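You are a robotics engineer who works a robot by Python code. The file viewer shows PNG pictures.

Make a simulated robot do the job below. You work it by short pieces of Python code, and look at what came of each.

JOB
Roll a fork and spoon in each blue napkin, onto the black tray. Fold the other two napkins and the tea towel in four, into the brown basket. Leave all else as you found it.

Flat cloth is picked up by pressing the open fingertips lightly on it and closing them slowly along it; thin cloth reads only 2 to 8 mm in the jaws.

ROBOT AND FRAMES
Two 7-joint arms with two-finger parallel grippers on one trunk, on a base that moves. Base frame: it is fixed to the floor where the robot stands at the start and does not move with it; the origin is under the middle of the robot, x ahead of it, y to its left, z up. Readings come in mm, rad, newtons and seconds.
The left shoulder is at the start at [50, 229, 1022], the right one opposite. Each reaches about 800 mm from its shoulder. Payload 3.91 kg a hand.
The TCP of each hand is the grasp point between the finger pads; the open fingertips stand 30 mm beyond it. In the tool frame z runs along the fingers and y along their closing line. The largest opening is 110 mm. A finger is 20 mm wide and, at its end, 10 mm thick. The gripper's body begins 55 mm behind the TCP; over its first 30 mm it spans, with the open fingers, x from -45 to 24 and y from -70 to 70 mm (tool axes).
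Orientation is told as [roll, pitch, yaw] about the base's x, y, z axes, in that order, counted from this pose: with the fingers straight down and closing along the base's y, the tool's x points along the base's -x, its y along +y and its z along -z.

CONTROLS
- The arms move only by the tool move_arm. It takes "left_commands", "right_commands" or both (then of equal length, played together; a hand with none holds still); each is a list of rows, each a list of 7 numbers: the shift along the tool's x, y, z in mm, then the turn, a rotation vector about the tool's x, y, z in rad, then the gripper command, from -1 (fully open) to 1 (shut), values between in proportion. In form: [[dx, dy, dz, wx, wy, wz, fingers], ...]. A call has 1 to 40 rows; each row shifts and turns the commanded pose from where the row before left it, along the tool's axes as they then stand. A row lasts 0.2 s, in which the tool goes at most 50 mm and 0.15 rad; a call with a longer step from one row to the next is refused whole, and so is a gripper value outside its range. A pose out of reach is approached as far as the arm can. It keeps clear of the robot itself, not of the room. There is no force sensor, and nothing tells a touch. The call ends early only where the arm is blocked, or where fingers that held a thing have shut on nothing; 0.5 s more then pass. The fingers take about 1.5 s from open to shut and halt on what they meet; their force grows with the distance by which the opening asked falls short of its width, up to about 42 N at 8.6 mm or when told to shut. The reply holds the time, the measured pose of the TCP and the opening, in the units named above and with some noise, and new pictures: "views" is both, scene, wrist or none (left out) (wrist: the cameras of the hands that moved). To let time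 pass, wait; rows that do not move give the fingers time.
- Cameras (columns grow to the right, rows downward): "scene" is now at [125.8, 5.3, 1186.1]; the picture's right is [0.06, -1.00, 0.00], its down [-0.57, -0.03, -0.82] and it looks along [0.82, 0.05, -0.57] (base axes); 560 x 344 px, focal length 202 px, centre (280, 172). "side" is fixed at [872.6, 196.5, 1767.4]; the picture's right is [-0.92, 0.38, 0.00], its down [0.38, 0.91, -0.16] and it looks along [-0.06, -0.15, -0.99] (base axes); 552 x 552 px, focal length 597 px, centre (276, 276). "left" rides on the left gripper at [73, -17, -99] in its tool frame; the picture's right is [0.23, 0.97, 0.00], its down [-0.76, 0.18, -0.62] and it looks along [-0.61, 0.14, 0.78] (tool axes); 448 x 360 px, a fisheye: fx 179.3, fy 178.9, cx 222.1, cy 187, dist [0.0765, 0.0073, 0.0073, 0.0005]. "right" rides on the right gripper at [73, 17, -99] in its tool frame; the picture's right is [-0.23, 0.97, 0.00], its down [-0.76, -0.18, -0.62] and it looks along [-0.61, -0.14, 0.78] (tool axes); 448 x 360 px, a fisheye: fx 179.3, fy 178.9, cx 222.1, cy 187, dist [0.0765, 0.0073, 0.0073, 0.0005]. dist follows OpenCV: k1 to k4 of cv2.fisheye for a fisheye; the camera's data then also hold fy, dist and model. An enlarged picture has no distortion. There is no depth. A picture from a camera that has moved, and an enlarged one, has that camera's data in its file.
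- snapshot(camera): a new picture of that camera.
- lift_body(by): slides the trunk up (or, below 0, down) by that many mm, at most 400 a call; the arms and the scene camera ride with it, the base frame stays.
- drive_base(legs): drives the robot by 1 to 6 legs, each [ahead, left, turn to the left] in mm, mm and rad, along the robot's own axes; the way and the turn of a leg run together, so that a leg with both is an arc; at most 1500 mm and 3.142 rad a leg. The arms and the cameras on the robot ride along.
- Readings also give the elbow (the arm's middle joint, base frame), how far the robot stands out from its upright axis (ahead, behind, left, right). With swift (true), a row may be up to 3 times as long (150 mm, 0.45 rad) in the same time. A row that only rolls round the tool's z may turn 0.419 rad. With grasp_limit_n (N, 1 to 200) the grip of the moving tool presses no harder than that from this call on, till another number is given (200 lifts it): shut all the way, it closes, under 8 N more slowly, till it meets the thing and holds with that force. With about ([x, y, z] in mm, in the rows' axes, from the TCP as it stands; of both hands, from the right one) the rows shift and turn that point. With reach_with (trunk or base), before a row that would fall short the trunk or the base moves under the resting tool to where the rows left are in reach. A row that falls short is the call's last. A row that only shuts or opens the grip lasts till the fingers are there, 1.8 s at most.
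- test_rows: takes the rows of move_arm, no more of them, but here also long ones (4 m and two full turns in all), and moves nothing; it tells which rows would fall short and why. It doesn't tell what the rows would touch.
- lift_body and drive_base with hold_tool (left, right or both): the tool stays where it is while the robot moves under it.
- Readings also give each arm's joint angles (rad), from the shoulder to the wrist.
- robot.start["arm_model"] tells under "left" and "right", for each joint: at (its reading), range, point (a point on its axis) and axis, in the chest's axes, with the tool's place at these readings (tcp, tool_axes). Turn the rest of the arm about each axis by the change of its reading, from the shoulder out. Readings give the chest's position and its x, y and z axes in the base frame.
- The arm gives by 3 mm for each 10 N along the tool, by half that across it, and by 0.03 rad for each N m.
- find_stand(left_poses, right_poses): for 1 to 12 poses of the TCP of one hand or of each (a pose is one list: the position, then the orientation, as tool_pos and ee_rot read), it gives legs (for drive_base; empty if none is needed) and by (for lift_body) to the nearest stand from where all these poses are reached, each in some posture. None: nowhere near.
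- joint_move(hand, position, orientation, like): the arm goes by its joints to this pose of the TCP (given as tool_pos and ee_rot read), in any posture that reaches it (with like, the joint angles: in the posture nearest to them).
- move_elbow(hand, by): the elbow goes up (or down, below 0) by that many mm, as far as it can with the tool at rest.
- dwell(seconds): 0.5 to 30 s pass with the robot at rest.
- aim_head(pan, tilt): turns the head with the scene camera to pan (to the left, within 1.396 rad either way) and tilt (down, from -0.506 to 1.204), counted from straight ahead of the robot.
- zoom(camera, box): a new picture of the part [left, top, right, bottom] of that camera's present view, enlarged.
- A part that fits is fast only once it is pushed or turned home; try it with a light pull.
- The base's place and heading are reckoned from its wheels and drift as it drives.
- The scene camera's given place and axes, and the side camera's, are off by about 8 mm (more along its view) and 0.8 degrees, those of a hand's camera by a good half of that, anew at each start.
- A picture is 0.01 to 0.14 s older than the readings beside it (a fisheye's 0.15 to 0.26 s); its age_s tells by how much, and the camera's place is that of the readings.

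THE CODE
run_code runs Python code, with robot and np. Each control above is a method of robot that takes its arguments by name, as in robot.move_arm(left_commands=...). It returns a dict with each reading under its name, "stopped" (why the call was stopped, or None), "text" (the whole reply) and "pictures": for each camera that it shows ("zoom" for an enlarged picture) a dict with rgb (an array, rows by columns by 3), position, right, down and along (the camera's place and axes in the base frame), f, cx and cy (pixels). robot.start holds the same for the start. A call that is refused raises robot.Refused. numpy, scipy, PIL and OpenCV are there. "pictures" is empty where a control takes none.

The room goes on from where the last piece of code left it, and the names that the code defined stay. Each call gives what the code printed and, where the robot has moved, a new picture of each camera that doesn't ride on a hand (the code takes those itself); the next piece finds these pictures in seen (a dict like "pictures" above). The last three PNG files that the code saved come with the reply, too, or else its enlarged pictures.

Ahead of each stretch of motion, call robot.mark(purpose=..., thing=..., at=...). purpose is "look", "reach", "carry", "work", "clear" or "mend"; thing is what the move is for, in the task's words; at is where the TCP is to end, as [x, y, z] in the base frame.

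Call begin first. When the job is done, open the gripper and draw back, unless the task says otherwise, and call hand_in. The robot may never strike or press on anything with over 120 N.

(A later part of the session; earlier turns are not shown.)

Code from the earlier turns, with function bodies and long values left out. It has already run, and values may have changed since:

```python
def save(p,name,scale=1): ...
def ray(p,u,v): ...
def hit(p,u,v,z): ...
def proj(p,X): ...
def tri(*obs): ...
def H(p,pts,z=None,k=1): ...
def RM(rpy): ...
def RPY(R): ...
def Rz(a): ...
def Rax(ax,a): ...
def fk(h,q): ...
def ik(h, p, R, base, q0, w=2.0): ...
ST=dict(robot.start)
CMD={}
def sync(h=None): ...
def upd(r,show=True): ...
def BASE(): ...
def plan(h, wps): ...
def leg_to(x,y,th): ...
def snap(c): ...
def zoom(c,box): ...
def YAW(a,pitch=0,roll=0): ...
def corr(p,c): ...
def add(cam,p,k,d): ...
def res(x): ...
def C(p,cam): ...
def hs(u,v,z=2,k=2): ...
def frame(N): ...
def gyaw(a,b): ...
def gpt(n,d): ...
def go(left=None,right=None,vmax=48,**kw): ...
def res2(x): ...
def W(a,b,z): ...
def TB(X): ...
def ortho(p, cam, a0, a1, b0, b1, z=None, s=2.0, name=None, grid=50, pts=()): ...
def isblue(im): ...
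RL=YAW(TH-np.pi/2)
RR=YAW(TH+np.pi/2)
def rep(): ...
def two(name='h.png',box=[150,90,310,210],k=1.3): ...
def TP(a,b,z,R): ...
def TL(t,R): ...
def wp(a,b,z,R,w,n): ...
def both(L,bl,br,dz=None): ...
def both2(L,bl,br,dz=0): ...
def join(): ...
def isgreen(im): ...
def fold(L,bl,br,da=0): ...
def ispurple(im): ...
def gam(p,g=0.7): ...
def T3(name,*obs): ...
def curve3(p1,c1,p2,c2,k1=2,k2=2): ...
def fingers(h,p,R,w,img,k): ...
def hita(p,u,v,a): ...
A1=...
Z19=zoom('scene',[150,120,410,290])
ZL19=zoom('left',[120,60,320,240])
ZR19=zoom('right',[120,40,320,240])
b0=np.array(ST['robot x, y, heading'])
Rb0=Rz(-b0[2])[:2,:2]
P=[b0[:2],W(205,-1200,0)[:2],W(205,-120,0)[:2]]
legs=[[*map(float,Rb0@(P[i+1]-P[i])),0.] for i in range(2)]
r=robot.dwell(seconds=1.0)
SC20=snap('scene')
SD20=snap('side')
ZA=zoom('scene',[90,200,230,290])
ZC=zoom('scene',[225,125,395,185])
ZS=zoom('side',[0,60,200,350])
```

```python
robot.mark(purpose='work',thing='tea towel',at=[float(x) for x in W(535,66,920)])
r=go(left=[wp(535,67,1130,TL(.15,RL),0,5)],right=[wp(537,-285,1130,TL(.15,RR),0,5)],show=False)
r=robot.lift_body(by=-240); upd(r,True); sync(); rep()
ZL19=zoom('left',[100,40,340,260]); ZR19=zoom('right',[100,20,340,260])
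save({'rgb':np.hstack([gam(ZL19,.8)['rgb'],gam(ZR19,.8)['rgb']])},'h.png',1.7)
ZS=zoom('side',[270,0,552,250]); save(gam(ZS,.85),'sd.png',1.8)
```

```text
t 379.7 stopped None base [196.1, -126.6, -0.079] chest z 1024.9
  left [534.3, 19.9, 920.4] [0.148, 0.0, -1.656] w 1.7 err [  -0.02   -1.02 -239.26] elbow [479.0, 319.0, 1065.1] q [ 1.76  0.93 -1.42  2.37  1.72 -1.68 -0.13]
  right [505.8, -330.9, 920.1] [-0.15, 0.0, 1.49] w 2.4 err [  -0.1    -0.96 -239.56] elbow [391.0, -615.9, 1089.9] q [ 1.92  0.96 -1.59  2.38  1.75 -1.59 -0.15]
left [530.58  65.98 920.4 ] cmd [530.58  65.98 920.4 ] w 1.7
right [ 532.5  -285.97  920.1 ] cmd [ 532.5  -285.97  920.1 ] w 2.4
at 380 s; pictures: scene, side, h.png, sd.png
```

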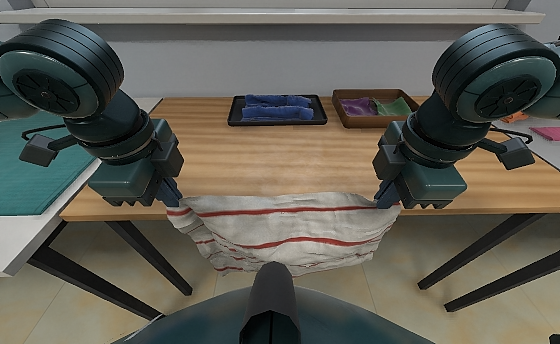

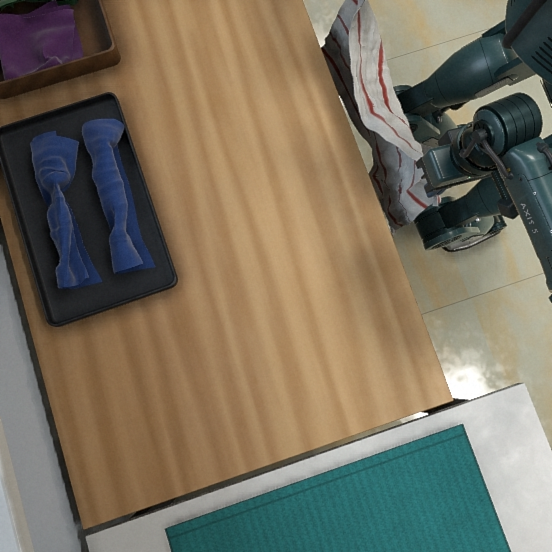

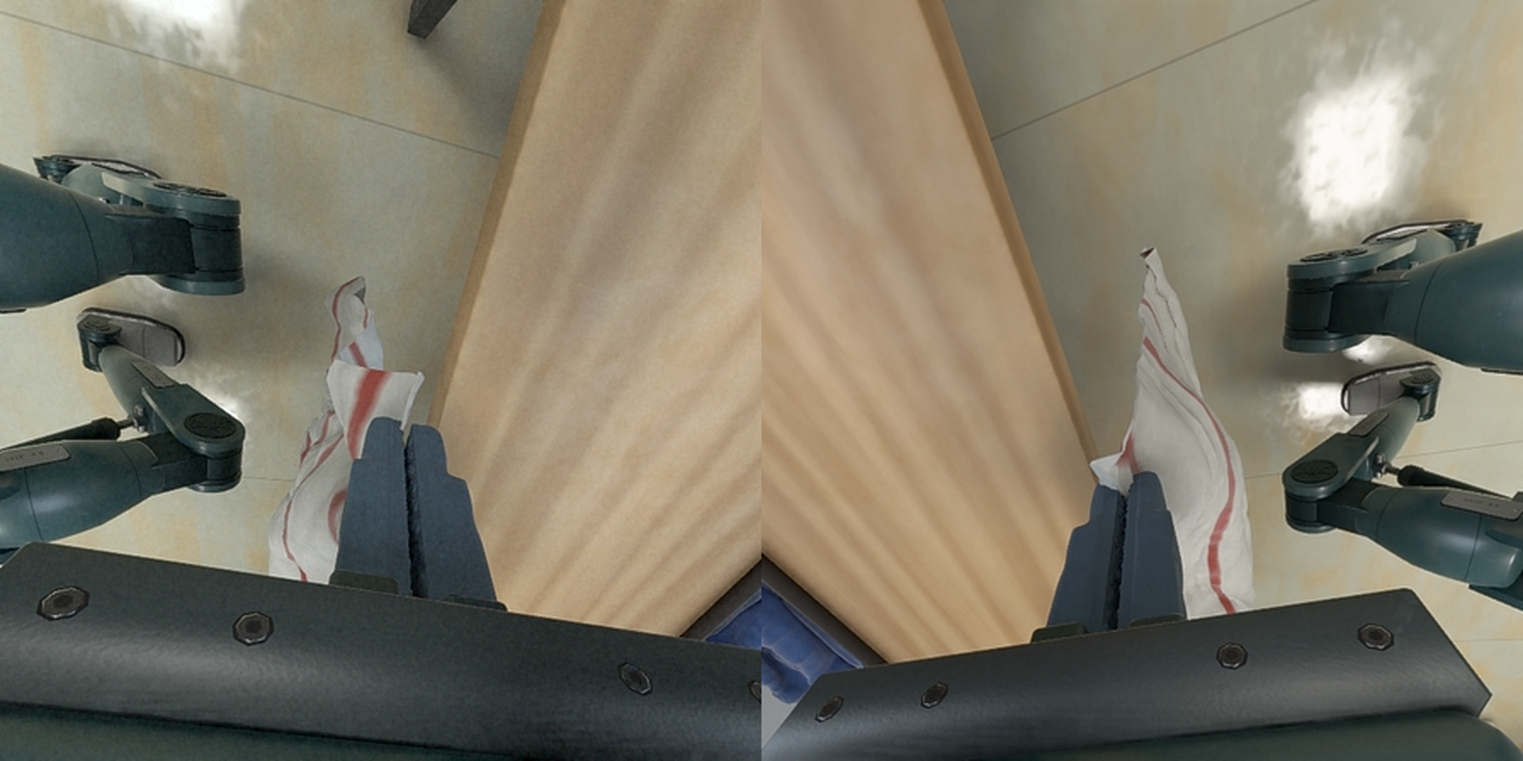

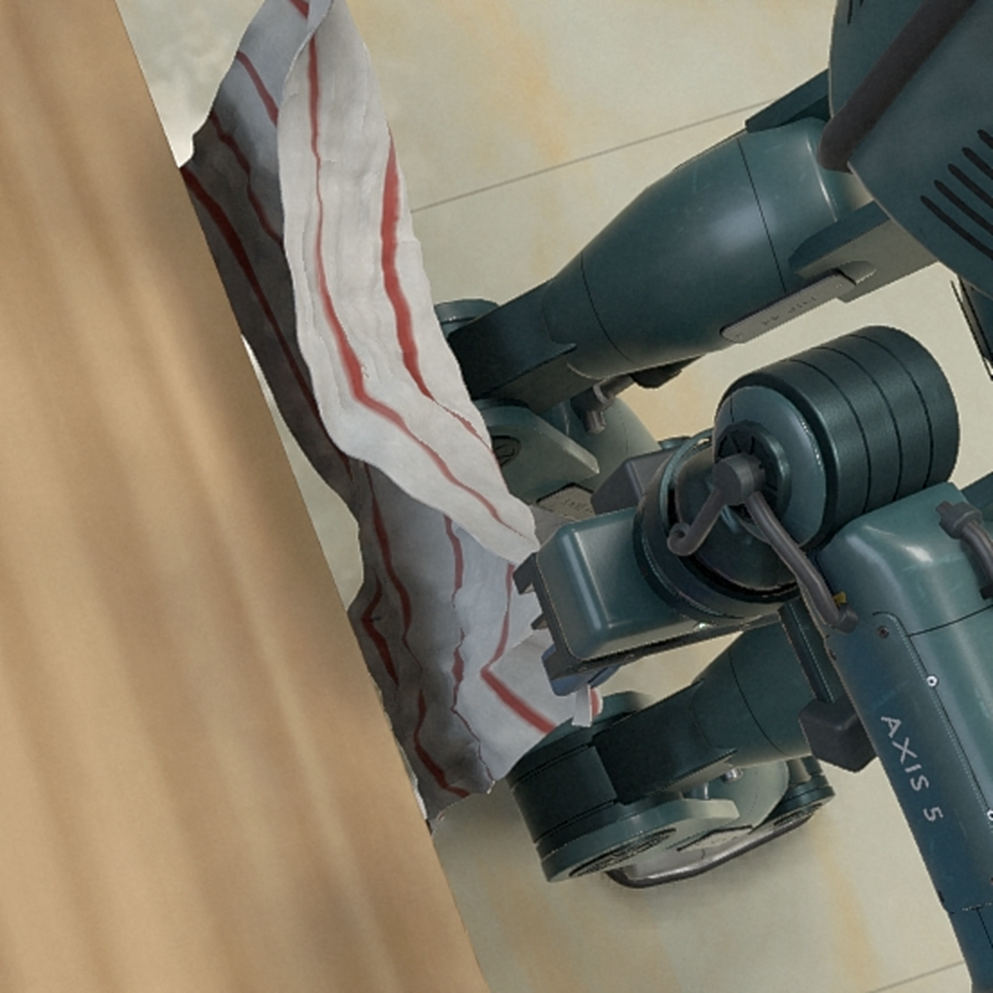

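```python
robot.mark(purpose='work',thing='tea towel',at=[float(x) for x in TP(925,69,815,TL(.55,RL))])
Lp=[(610,850,.12,0,4),(720,822,.2,0,4),(840,815,.4,0,5),(925,815,.55,0,5)]
A1=both(Lp,69,-287)
r=go(**A1,test=True)
if 'every row is in reach' in r['text']: r=go(**A1)
SD21=snap('side');SC21=snap('scene')
ortho(SD21,'side',540,1000,-400,160,s=2,name='o.png',grid=50)
Z21=zoom('scene',[150,110,420,250]); save(gam(Z21,.9),'zs.png',2.4)
```

```text
left_commands 18 max step 29.3 0.04
right_commands 18 max step 29.4 0.04
every row is in reach
t 384.2 stopped None base [196.1, -126.6, -0.079] chest z 1021.5
  left [911.9, -10.4, 840.6] [0.548, -0.002, -1.658] w 1.7 err [ 0.02 -0.58  0.02] elbow [566.1, 170.0, 1010.9] q [ 1.53  0.38 -1.56  0.97  1.22 -1.1  -0.9 ]
  right [880.5, -365.7, 839.7] [-0.548, 0.002, 1.48] w 2.4 err [-0.63 -1.21 -0.88] elbow [511.9, -486.0, 1026.0] q [ 1.59  0.41 -1.7   1.    1.3  -1.05 -0.86]
at 384 s; pictures: scene, side, o.png, zs.png
```

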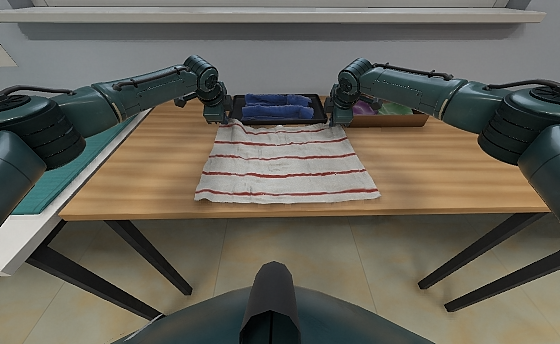

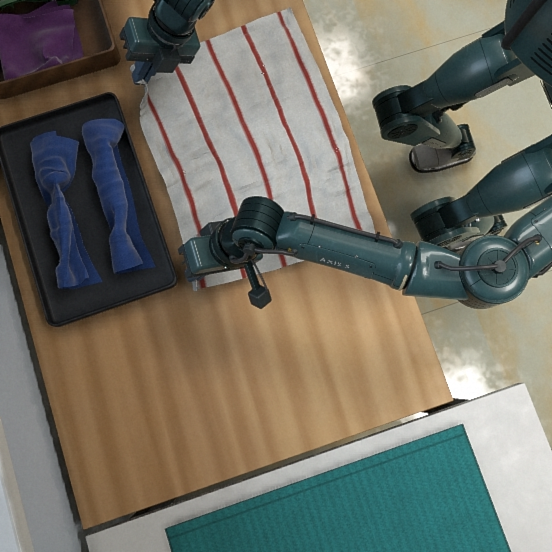

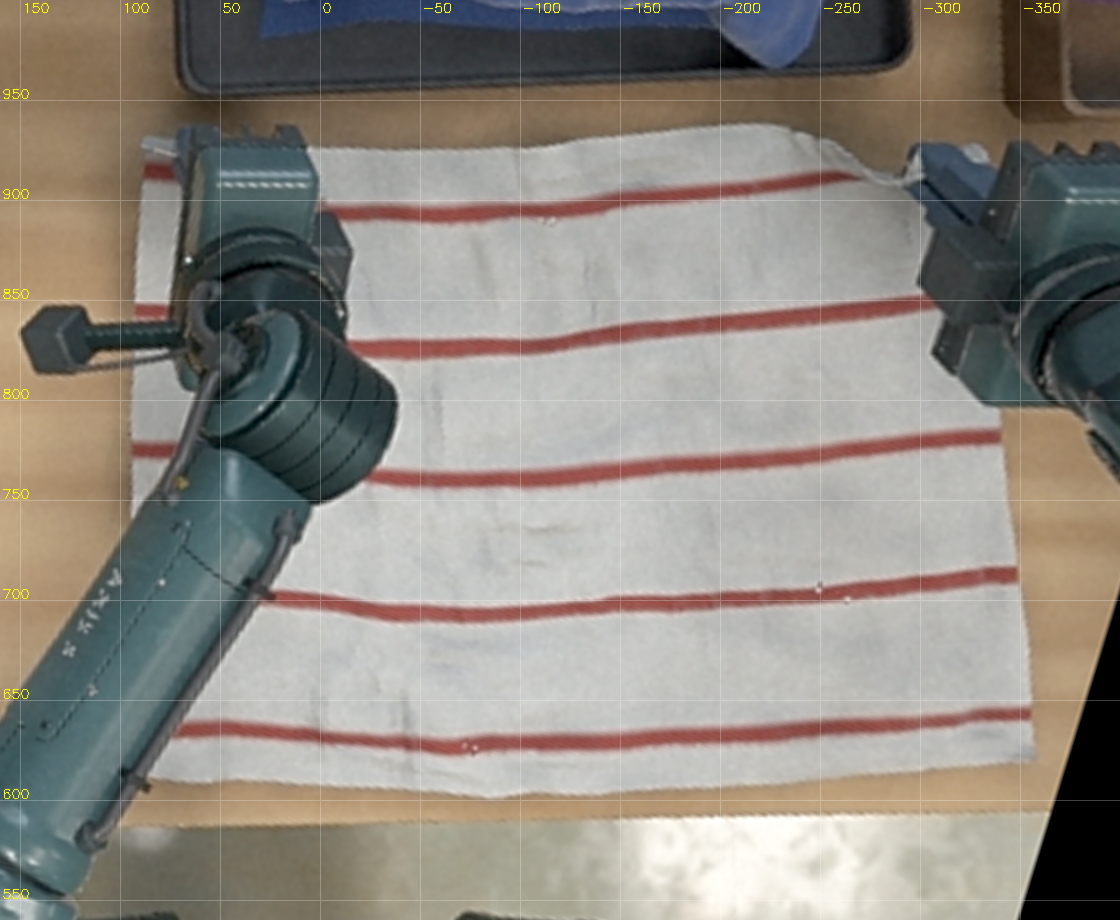

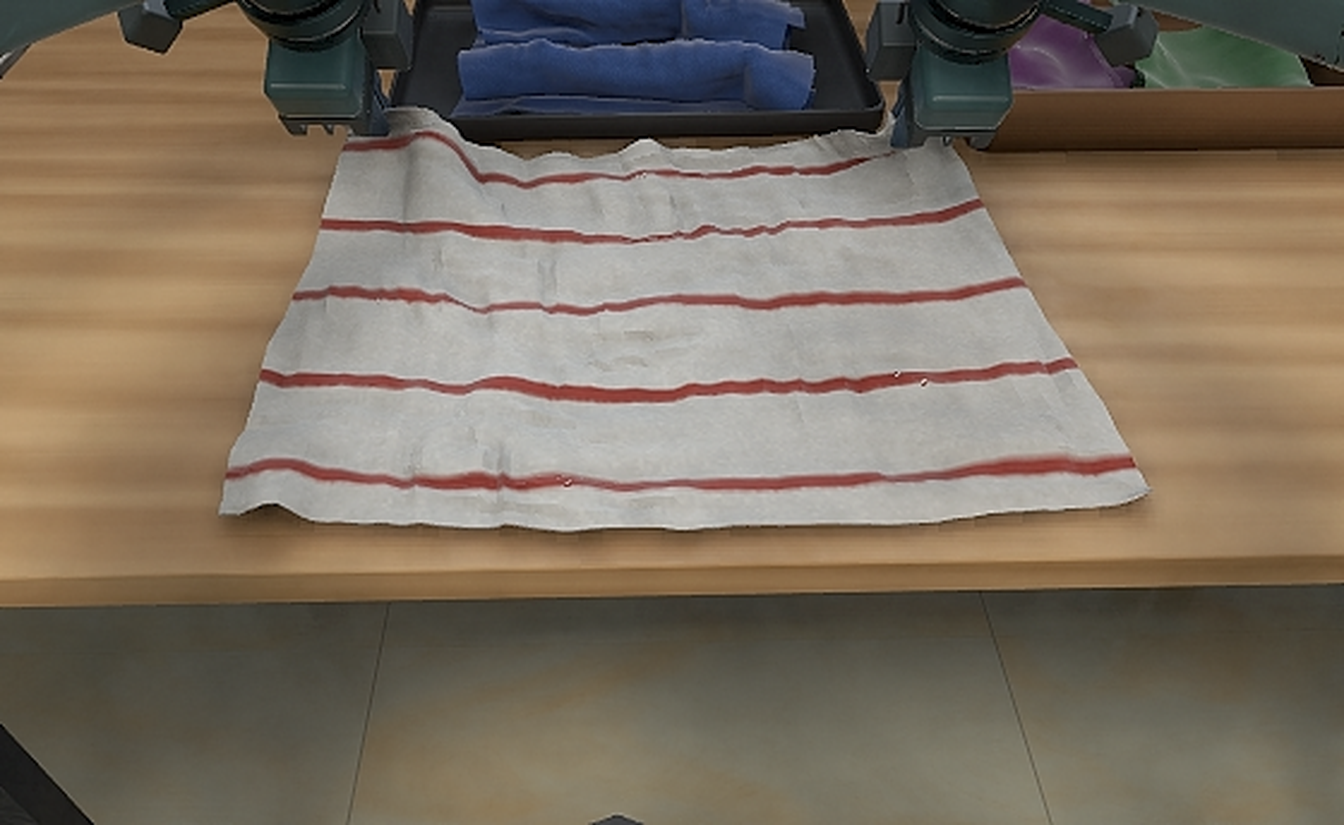

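```python
ZL22=zoom('left',[120,70,320,240]); ZR22=zoom('right',[120,70,320,240])
save({'rgb':np.hstack([gam(ZL22,.9)['rgb'],gam(ZR22,.9)['rgb']])},'h.png',1.7)
Za=zoom('scene',[205,108,285,148]);Zb=zoom('scene',[280,108,360,148])
save({'rgb':np.vstack([Za['rgb'],Zb['rgb']])},'zs.png',2)
ortho(Z21,'scene',560,760,-400,140,z=785,s=2.5,name='o.png',grid=20)
```

```text
at 384 s; pictures: h.png, zs.png, o.png
```

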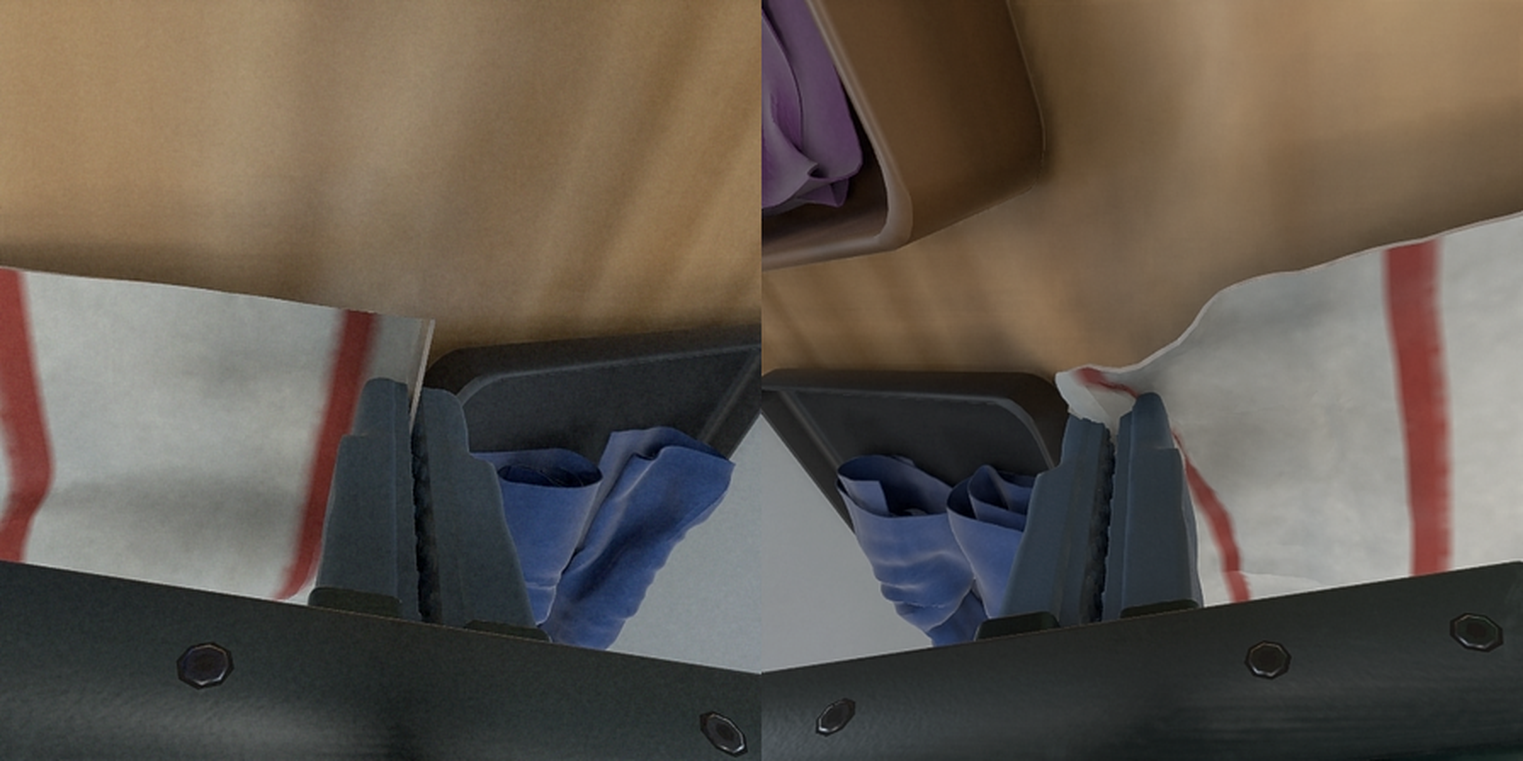

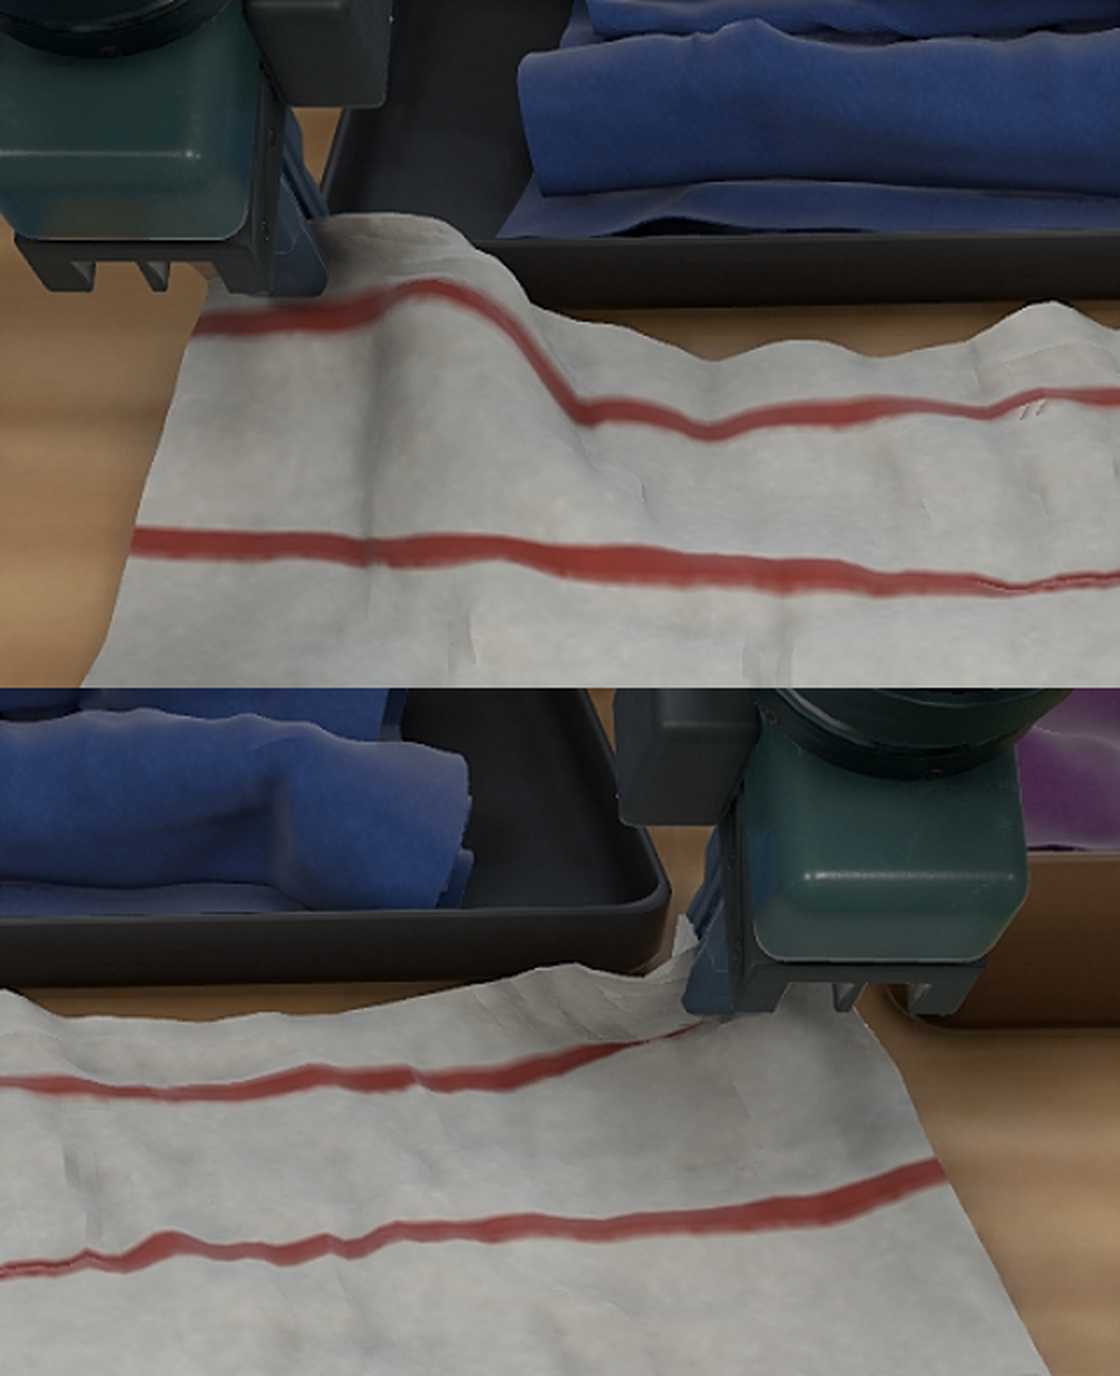

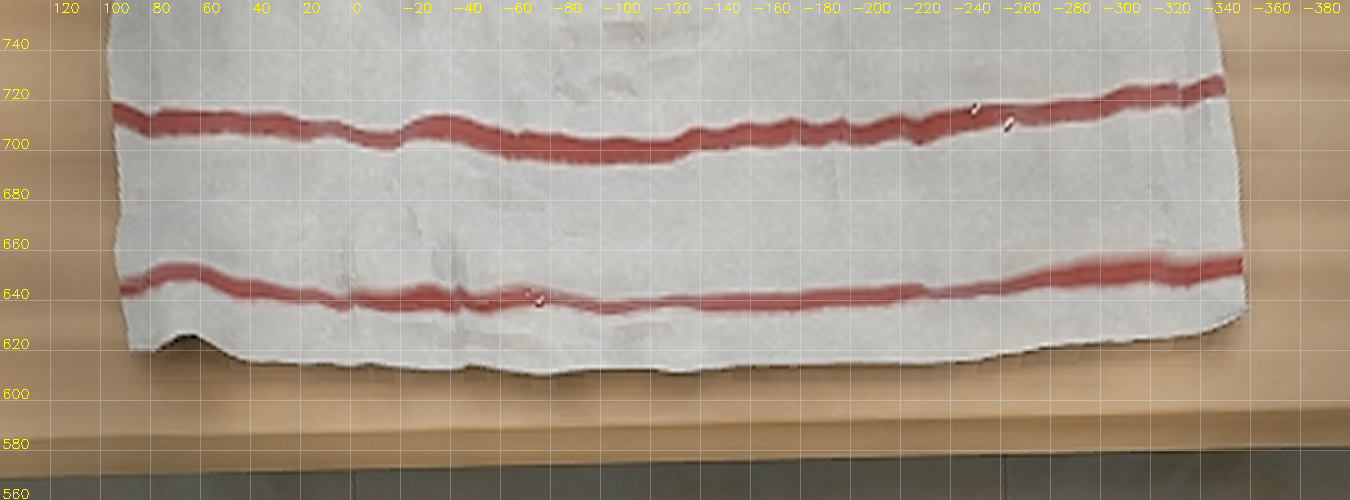

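```python
robot.mark(purpose='work',thing='tea towel',at=[float(x) for x in TP(628,68,802,TL(.7,RL))])
Lp=[(900,850,.55,69,-297,3),(838,885,.55,70,-312,3),(768,890,.57,70,-320,3),(700,865,.62,69,-322,3),(645,818,.7,68,-323,4)]
A1=dict(left=[wp(a,bl,z,TL(t,RL),0,n) for a,z,t,bl,br,n in Lp],right=[wp(a+(925-a)*.04,br,z,TL(t,RR),0,n) for a,z,t,bl,br,n in Lp])
A2=dict(left=A1['left']+[wp(625,68,797,TL(.75,RL),0,3)],right=A1['right']+[wp(637,-323,797,TL(.75,RR),0,3)])
r=go(**A2,test=True)
```

```text
left_commands 19 max step 26.3 0.02
right_commands 19 max step 26.0 0.02
every row is in reach
at 384 s; pictures: scene, side
```

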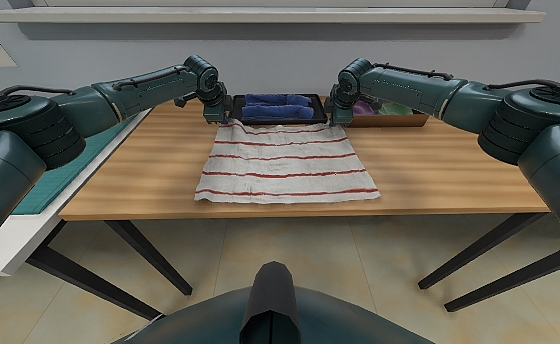

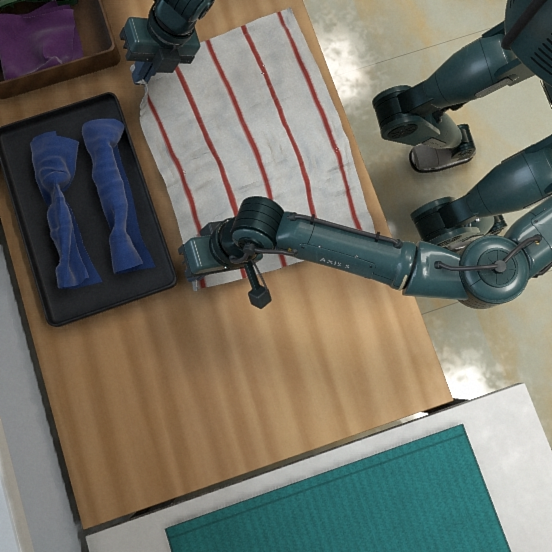

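```python
r=go(**A1)
SD22=snap('side')
ortho(SD22,'side',540,900,-400,160,s=2,name='o.png',grid=50)
Z22=zoom('scene',[150,125,420,250]); save(gam(Z22,.9),'zs.png',2.4)
ZL22=zoom('left',[120,50,320,240]); ZR22=zoom('right',[120,50,320,240])
save({'rgb':np.hstack([gam(ZL22,.9)['rgb'],gam(ZR22,.9)['rgb']])},'h.png',1.7)
```

```text
t 388.3 stopped None base [196.2, -126.7, -0.079] chest z 1023.6
  left [628.7, 13.0, 841.2] [0.702, -0.002, -1.658] w 1.7 err [-0.51 -0.69  0.25] elbow [478.1, 322.0, 1012.0] q [ 1.52  0.95 -1.68  2.41  0.74 -1.44 -0.04]
  right [606.4, -378.2, 841.3] [-0.703, -0.002, 1.48] w 2.4 err [-0.19 -1.39  0.35] elbow [364.0, -638.9, 1033.9] q [ 1.67  1.1  -1.84  2.4   0.76 -1.29 -0.1 ]
at 389 s; pictures: scene, side, o.png, zs.png, h.png
```

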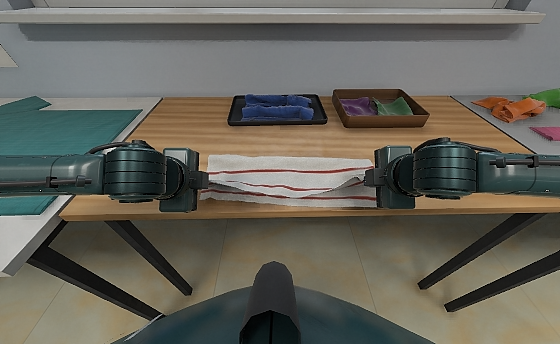

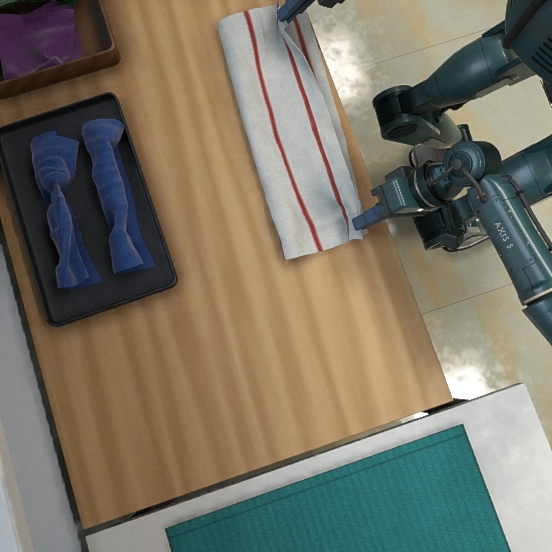

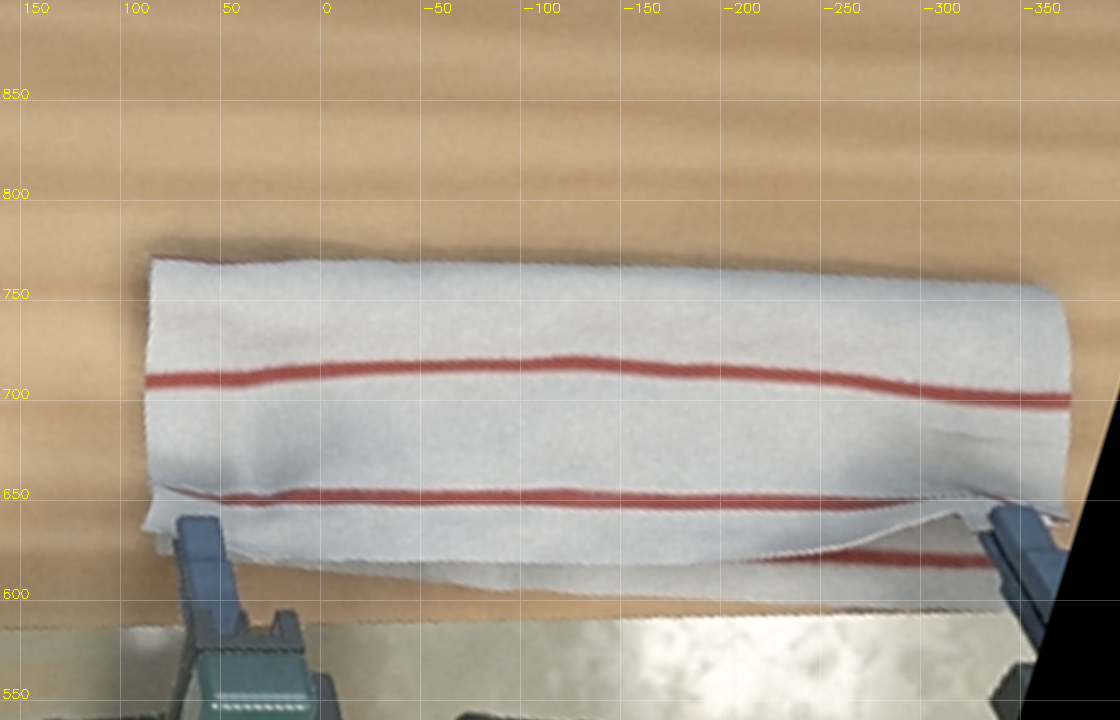

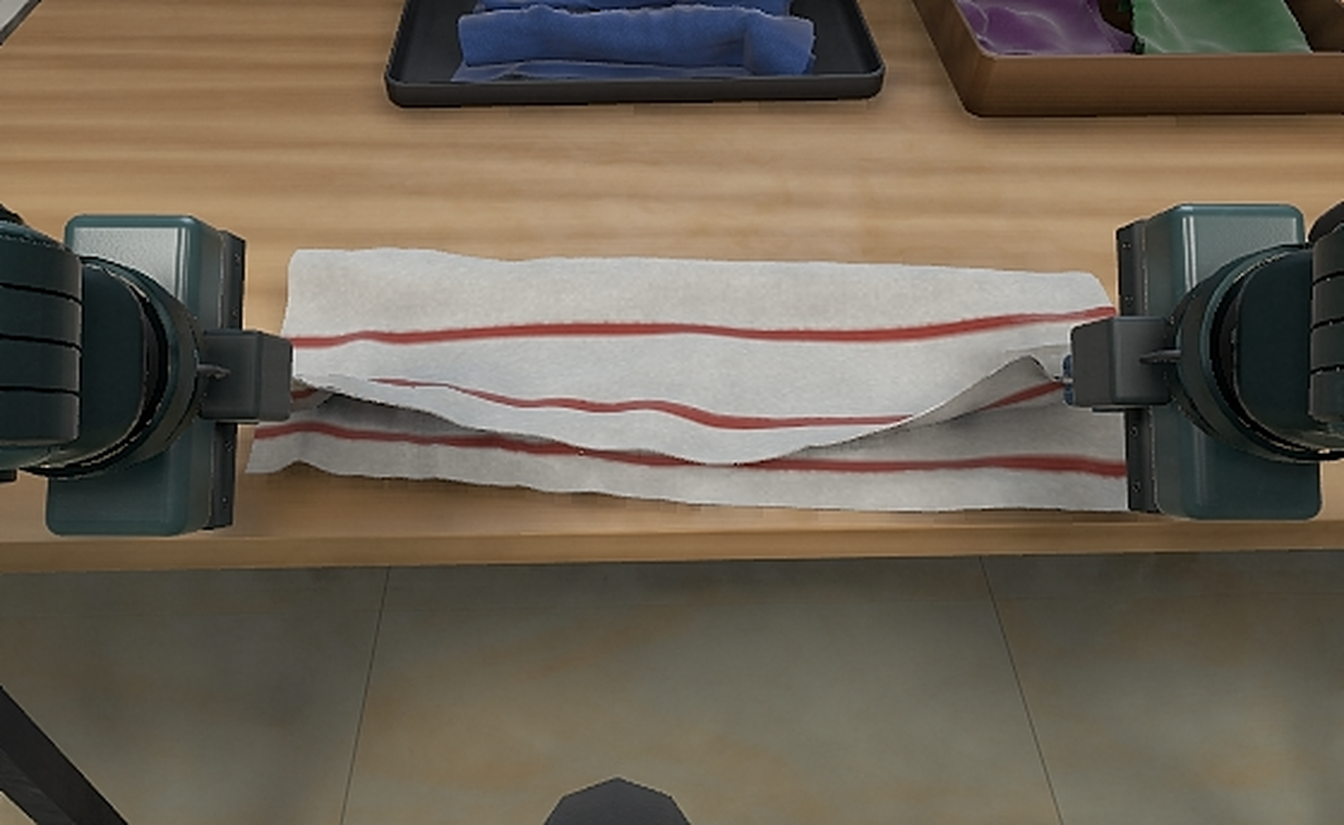

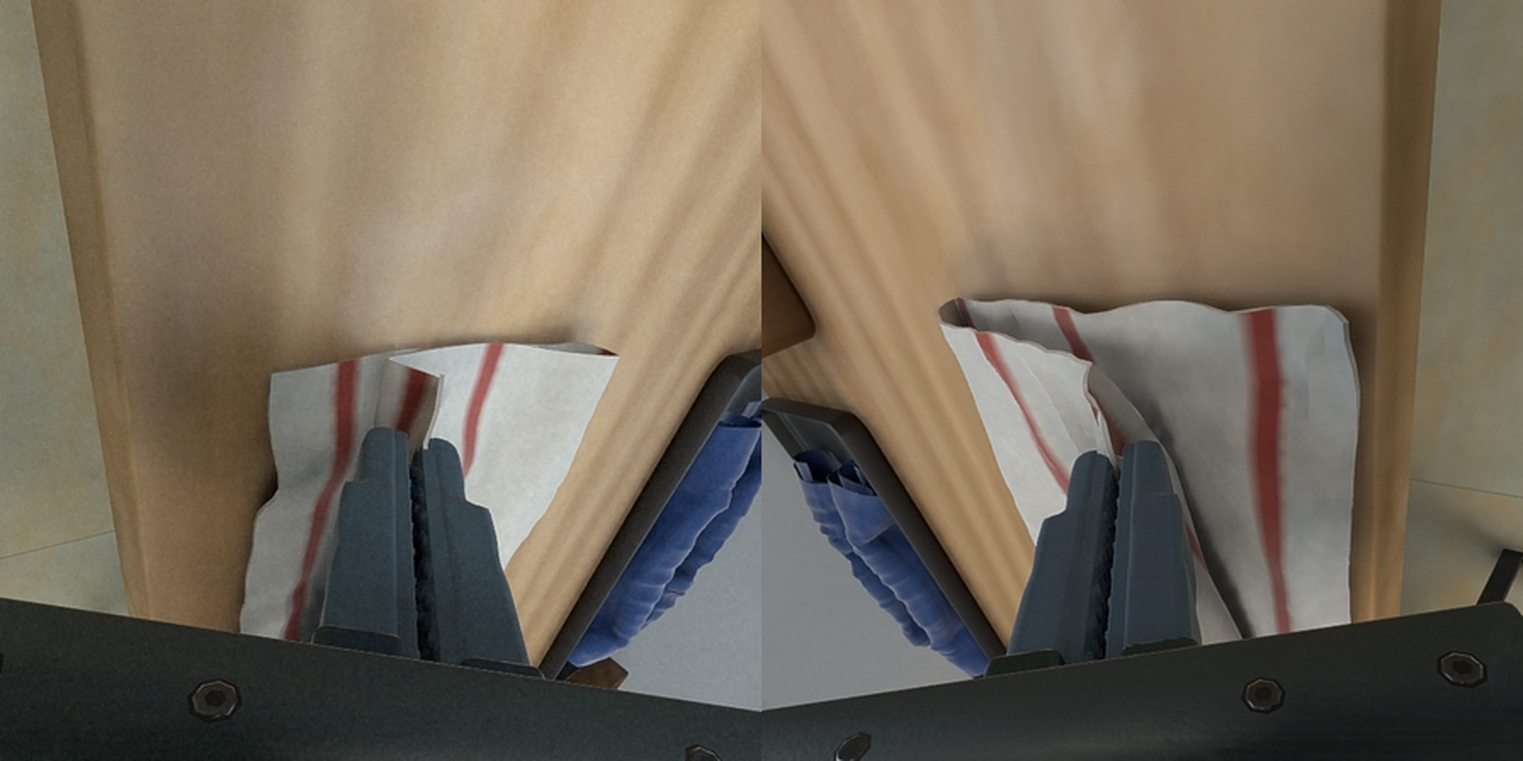

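```python
L22=C(ZL22,'left');R22=C(ZR22,'right');o=761.6
for n,p,u,v in(('lowL',L22,272,373),('lowL stripe',L22,347,361),('lowL edge',L22,242,630),('lowR',R22,1345-o,315),('lowR stripe',R22,1260-o,310),('lowR stripe2',R22,1060-o,308),('lowR edge',R22,1350-o,620)):
    print(n,np.round(TB(hit(p,u/1.7,v/1.7,785)),1),np.round(TB(hit(p,u/1.7,v/1.7,792)),1))
for h in('left','right'): print(h,TB(np.array(ST[h+'_tool_pos'])+30*CMD[h][1][:,2]))
ZSa=zoom('side',[320,190,400,270]);ZSb=zoom('side',[240,0,330,80]);save({'rgb':np.hstack([ZSa['rgb'],ZSb['rgb']])},'sd.png',1.3)
a=zoom('left',[195,120,255,180]);b=zoom('right',[175,120,245,190]);save({'rgb':np.hstack([a['rgb'],b['rgb']])},'h.png',1.6)
```

```text
lowL [622.7  80.9 785. ] [618.3  84.2 792. ]
lowL stripe [646.4  82.9 785. ] [640.5  86.  792. ]
lowL edge [619.2 -14.4 785. ] [615.1  -5.4 792. ]
lowR [ 606.  -357.8  785. ] [ 602.7 -360.3  792. ]
lowR stripe [ 627.1 -358.9  785. ] [ 622.6 -361.3  792. ]
lowR stripe2 [ 702.2 -359.7  785. ] [ 693.1 -362.   792. ]
lowR edge [ 603.6 -262.2  785. ] [ 600.5 -270.5  792. ]
left [644.55  67.27 818.25]
right [ 656.13 -324.4   818.35]
at 389 s; pictures: sd.png, h.png
```

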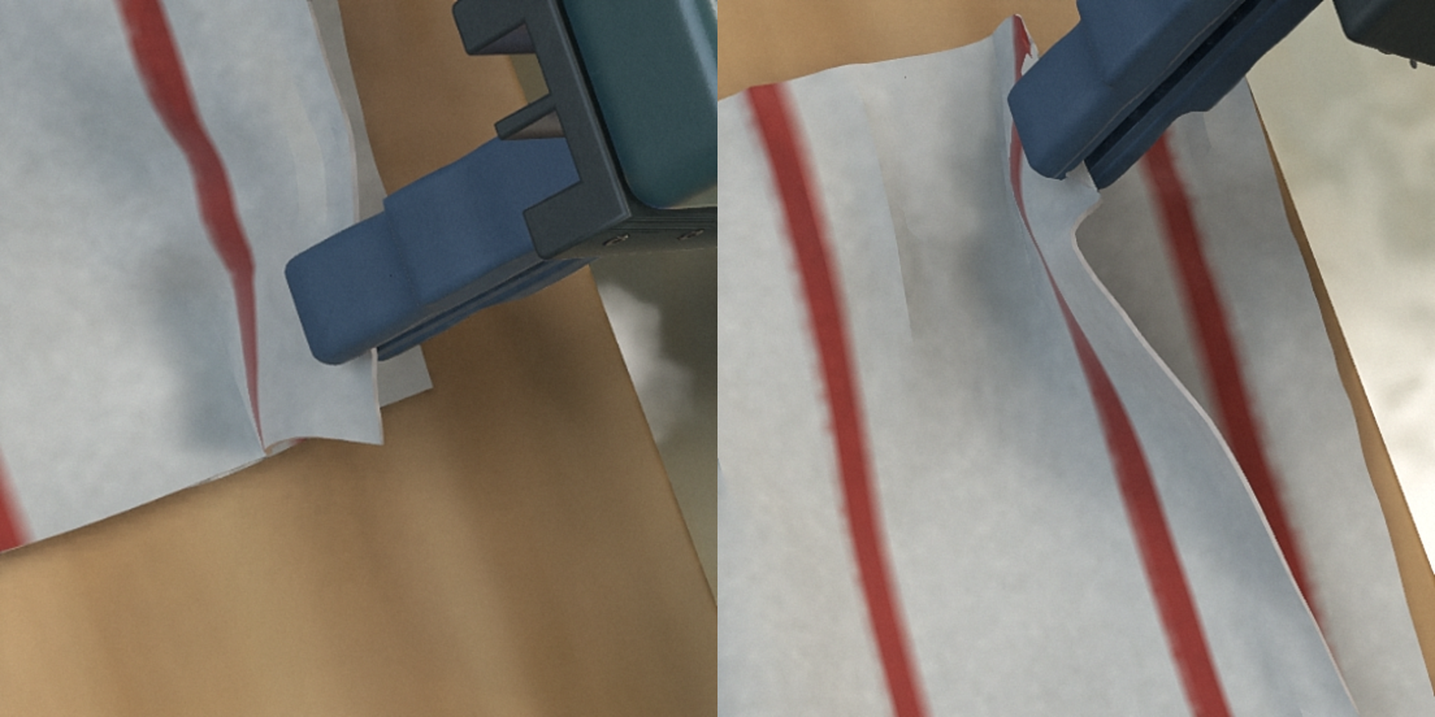

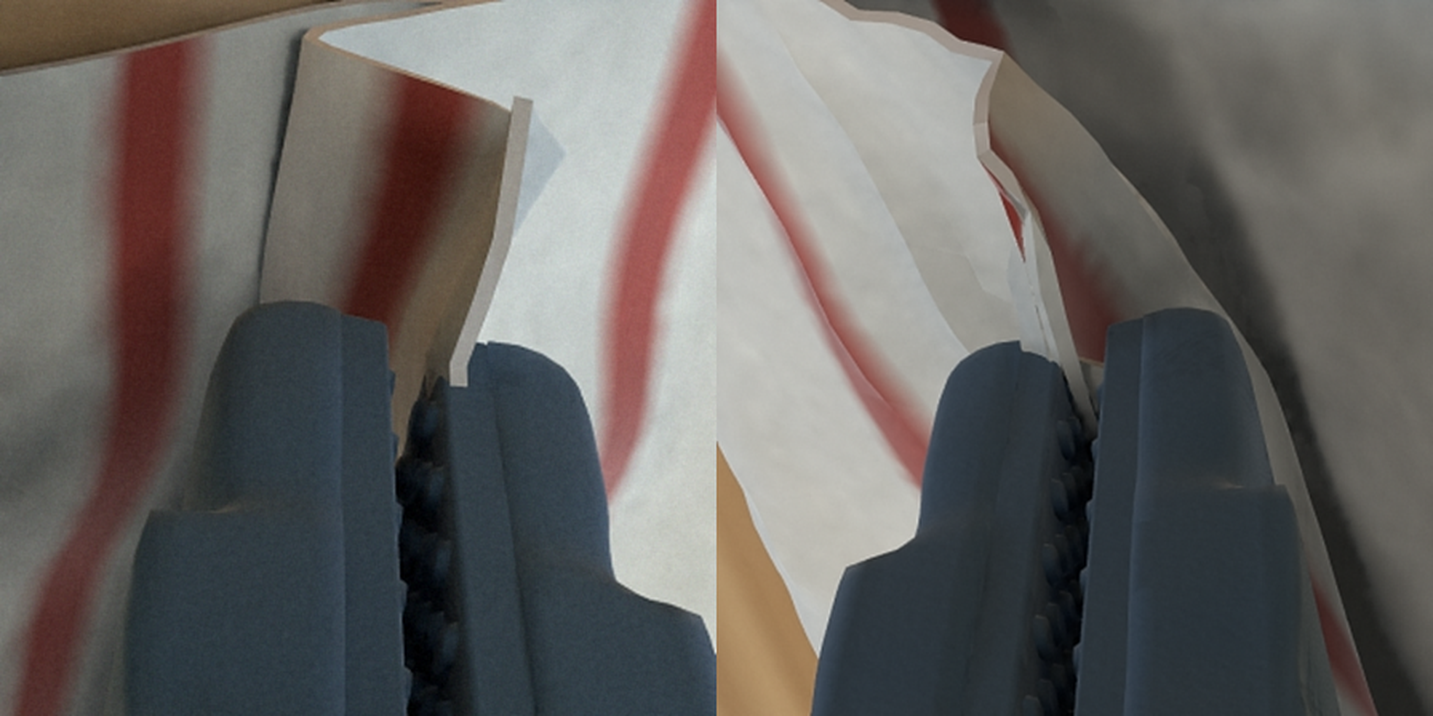

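```python
robot.mark(purpose='work',thing='tea towel',at=[float(x) for x in TP(626,62,797,TL(.72,RL))])
A1=dict(left=[wp(634,63,803,TL(.72,RL),0,2),wp(626,62,797,TL(.72,RL),0,2)],right=[wp(632,-330,804,TL(.72,RR),0,2),wp(617,-333,797,TL(.72,RR),0,2)])
A2=dict(left=[wp(625,62,800,TL(.7,RL),14,2),wp(596,62,806,TL(.55,RL),16,3),wp(598,60,870,TL(.3,RL),40,3)],right=[wp(616,-333,800,TL(.7,RR),14,2),wp(587,-333,806,TL(.55,RR),16,3),wp(590,-330,870,TL(.3,RR),40,3)])
r=go(left=A1['left']+A2['left'],right=A1['right']+A2['right'],test=True)
if 'every row is in reach' in r['text']:
    r=go(**A1,show=False);rep()
    a=zoom('left',[120,50,320,240]); b=zoom('right',[120,50,320,240])
    save({'rgb':np.hstack([gam(a,.9)['rgb'],gam(b,.9)['rgb']])},'h.png',1.7)
    ortho(snap('side'),'side',540,900,-400,160,s=2,name='o.png',grid=50)
```

```text
left_commands 12 max step 31.2 0.083
right_commands 12 max step 31.3 0.083
right hand would fall short: row 4, 8 (row 4: joint 4 at its end (1 is at the shoulder); short by 7.0 mm and 0.0 rad; another posture of the arm reaches the last pose; with reach_with the robot looks for a place from which the rows are in reach)
at 389 s; pictures: scene, side
```

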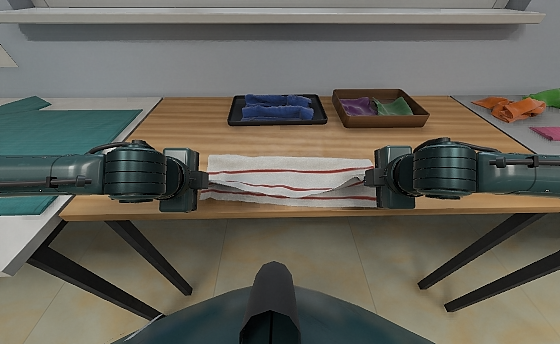

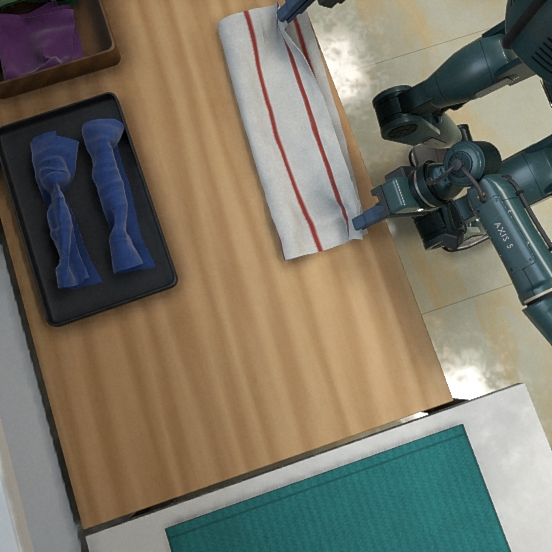

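```python
A1=dict(left=[wp(634,63,803,TL(.7,RL),0,2),wp(626,62,796,TL(.7,RL),0,2)],right=[wp(632,-330,803,TL(.67,RR),0,2),wp(617,-333,796,TL(.63,RR),0,2)])
A2=dict(left=[wp(625,62,799,TL(.68,RL),14,2),wp(596,62,804,TL(.5,RL),16,3),wp(598,60,870,TL(.25,RL),40,3)],right=[wp(616,-333,799,TL(.62,RR),14,2),wp(587,-333,804,TL(.45,RR),16,3),wp(590,-330,870,TL(.25,RR),40,3)])
r=go(left=A1['left']+A2['left'],right=A1['right']+A2['right'],test=True)
if 'every row is in reach' in r['text']:
    r=go(**A1,show=False);rep()
    a=zoom('left',[120,50,320,240]); b=zoom('right',[120,50,320,240])
    save({'rgb':np.hstack([gam(a,.9)['rgb'],gam(b,.9)['rgb']])},'h.png',1.7)
    ortho(snap('side'),'side',540,900,-400,160,s=2,name='o.png',grid=50)
```

```text
left_commands 12 max step 32.0 0.083
right_commands 12 max step 31.8 0.067
every row is in reach
left [606.54  61.63 818.8 ] cmd [606.67  62.   818.95] w 1.7
right [ 598.34 -333.45  820.4 ] cmd [ 599.33 -333.    820.24] w 2.4
at 391 s; pictures: scene, side, h.png, o.png
```

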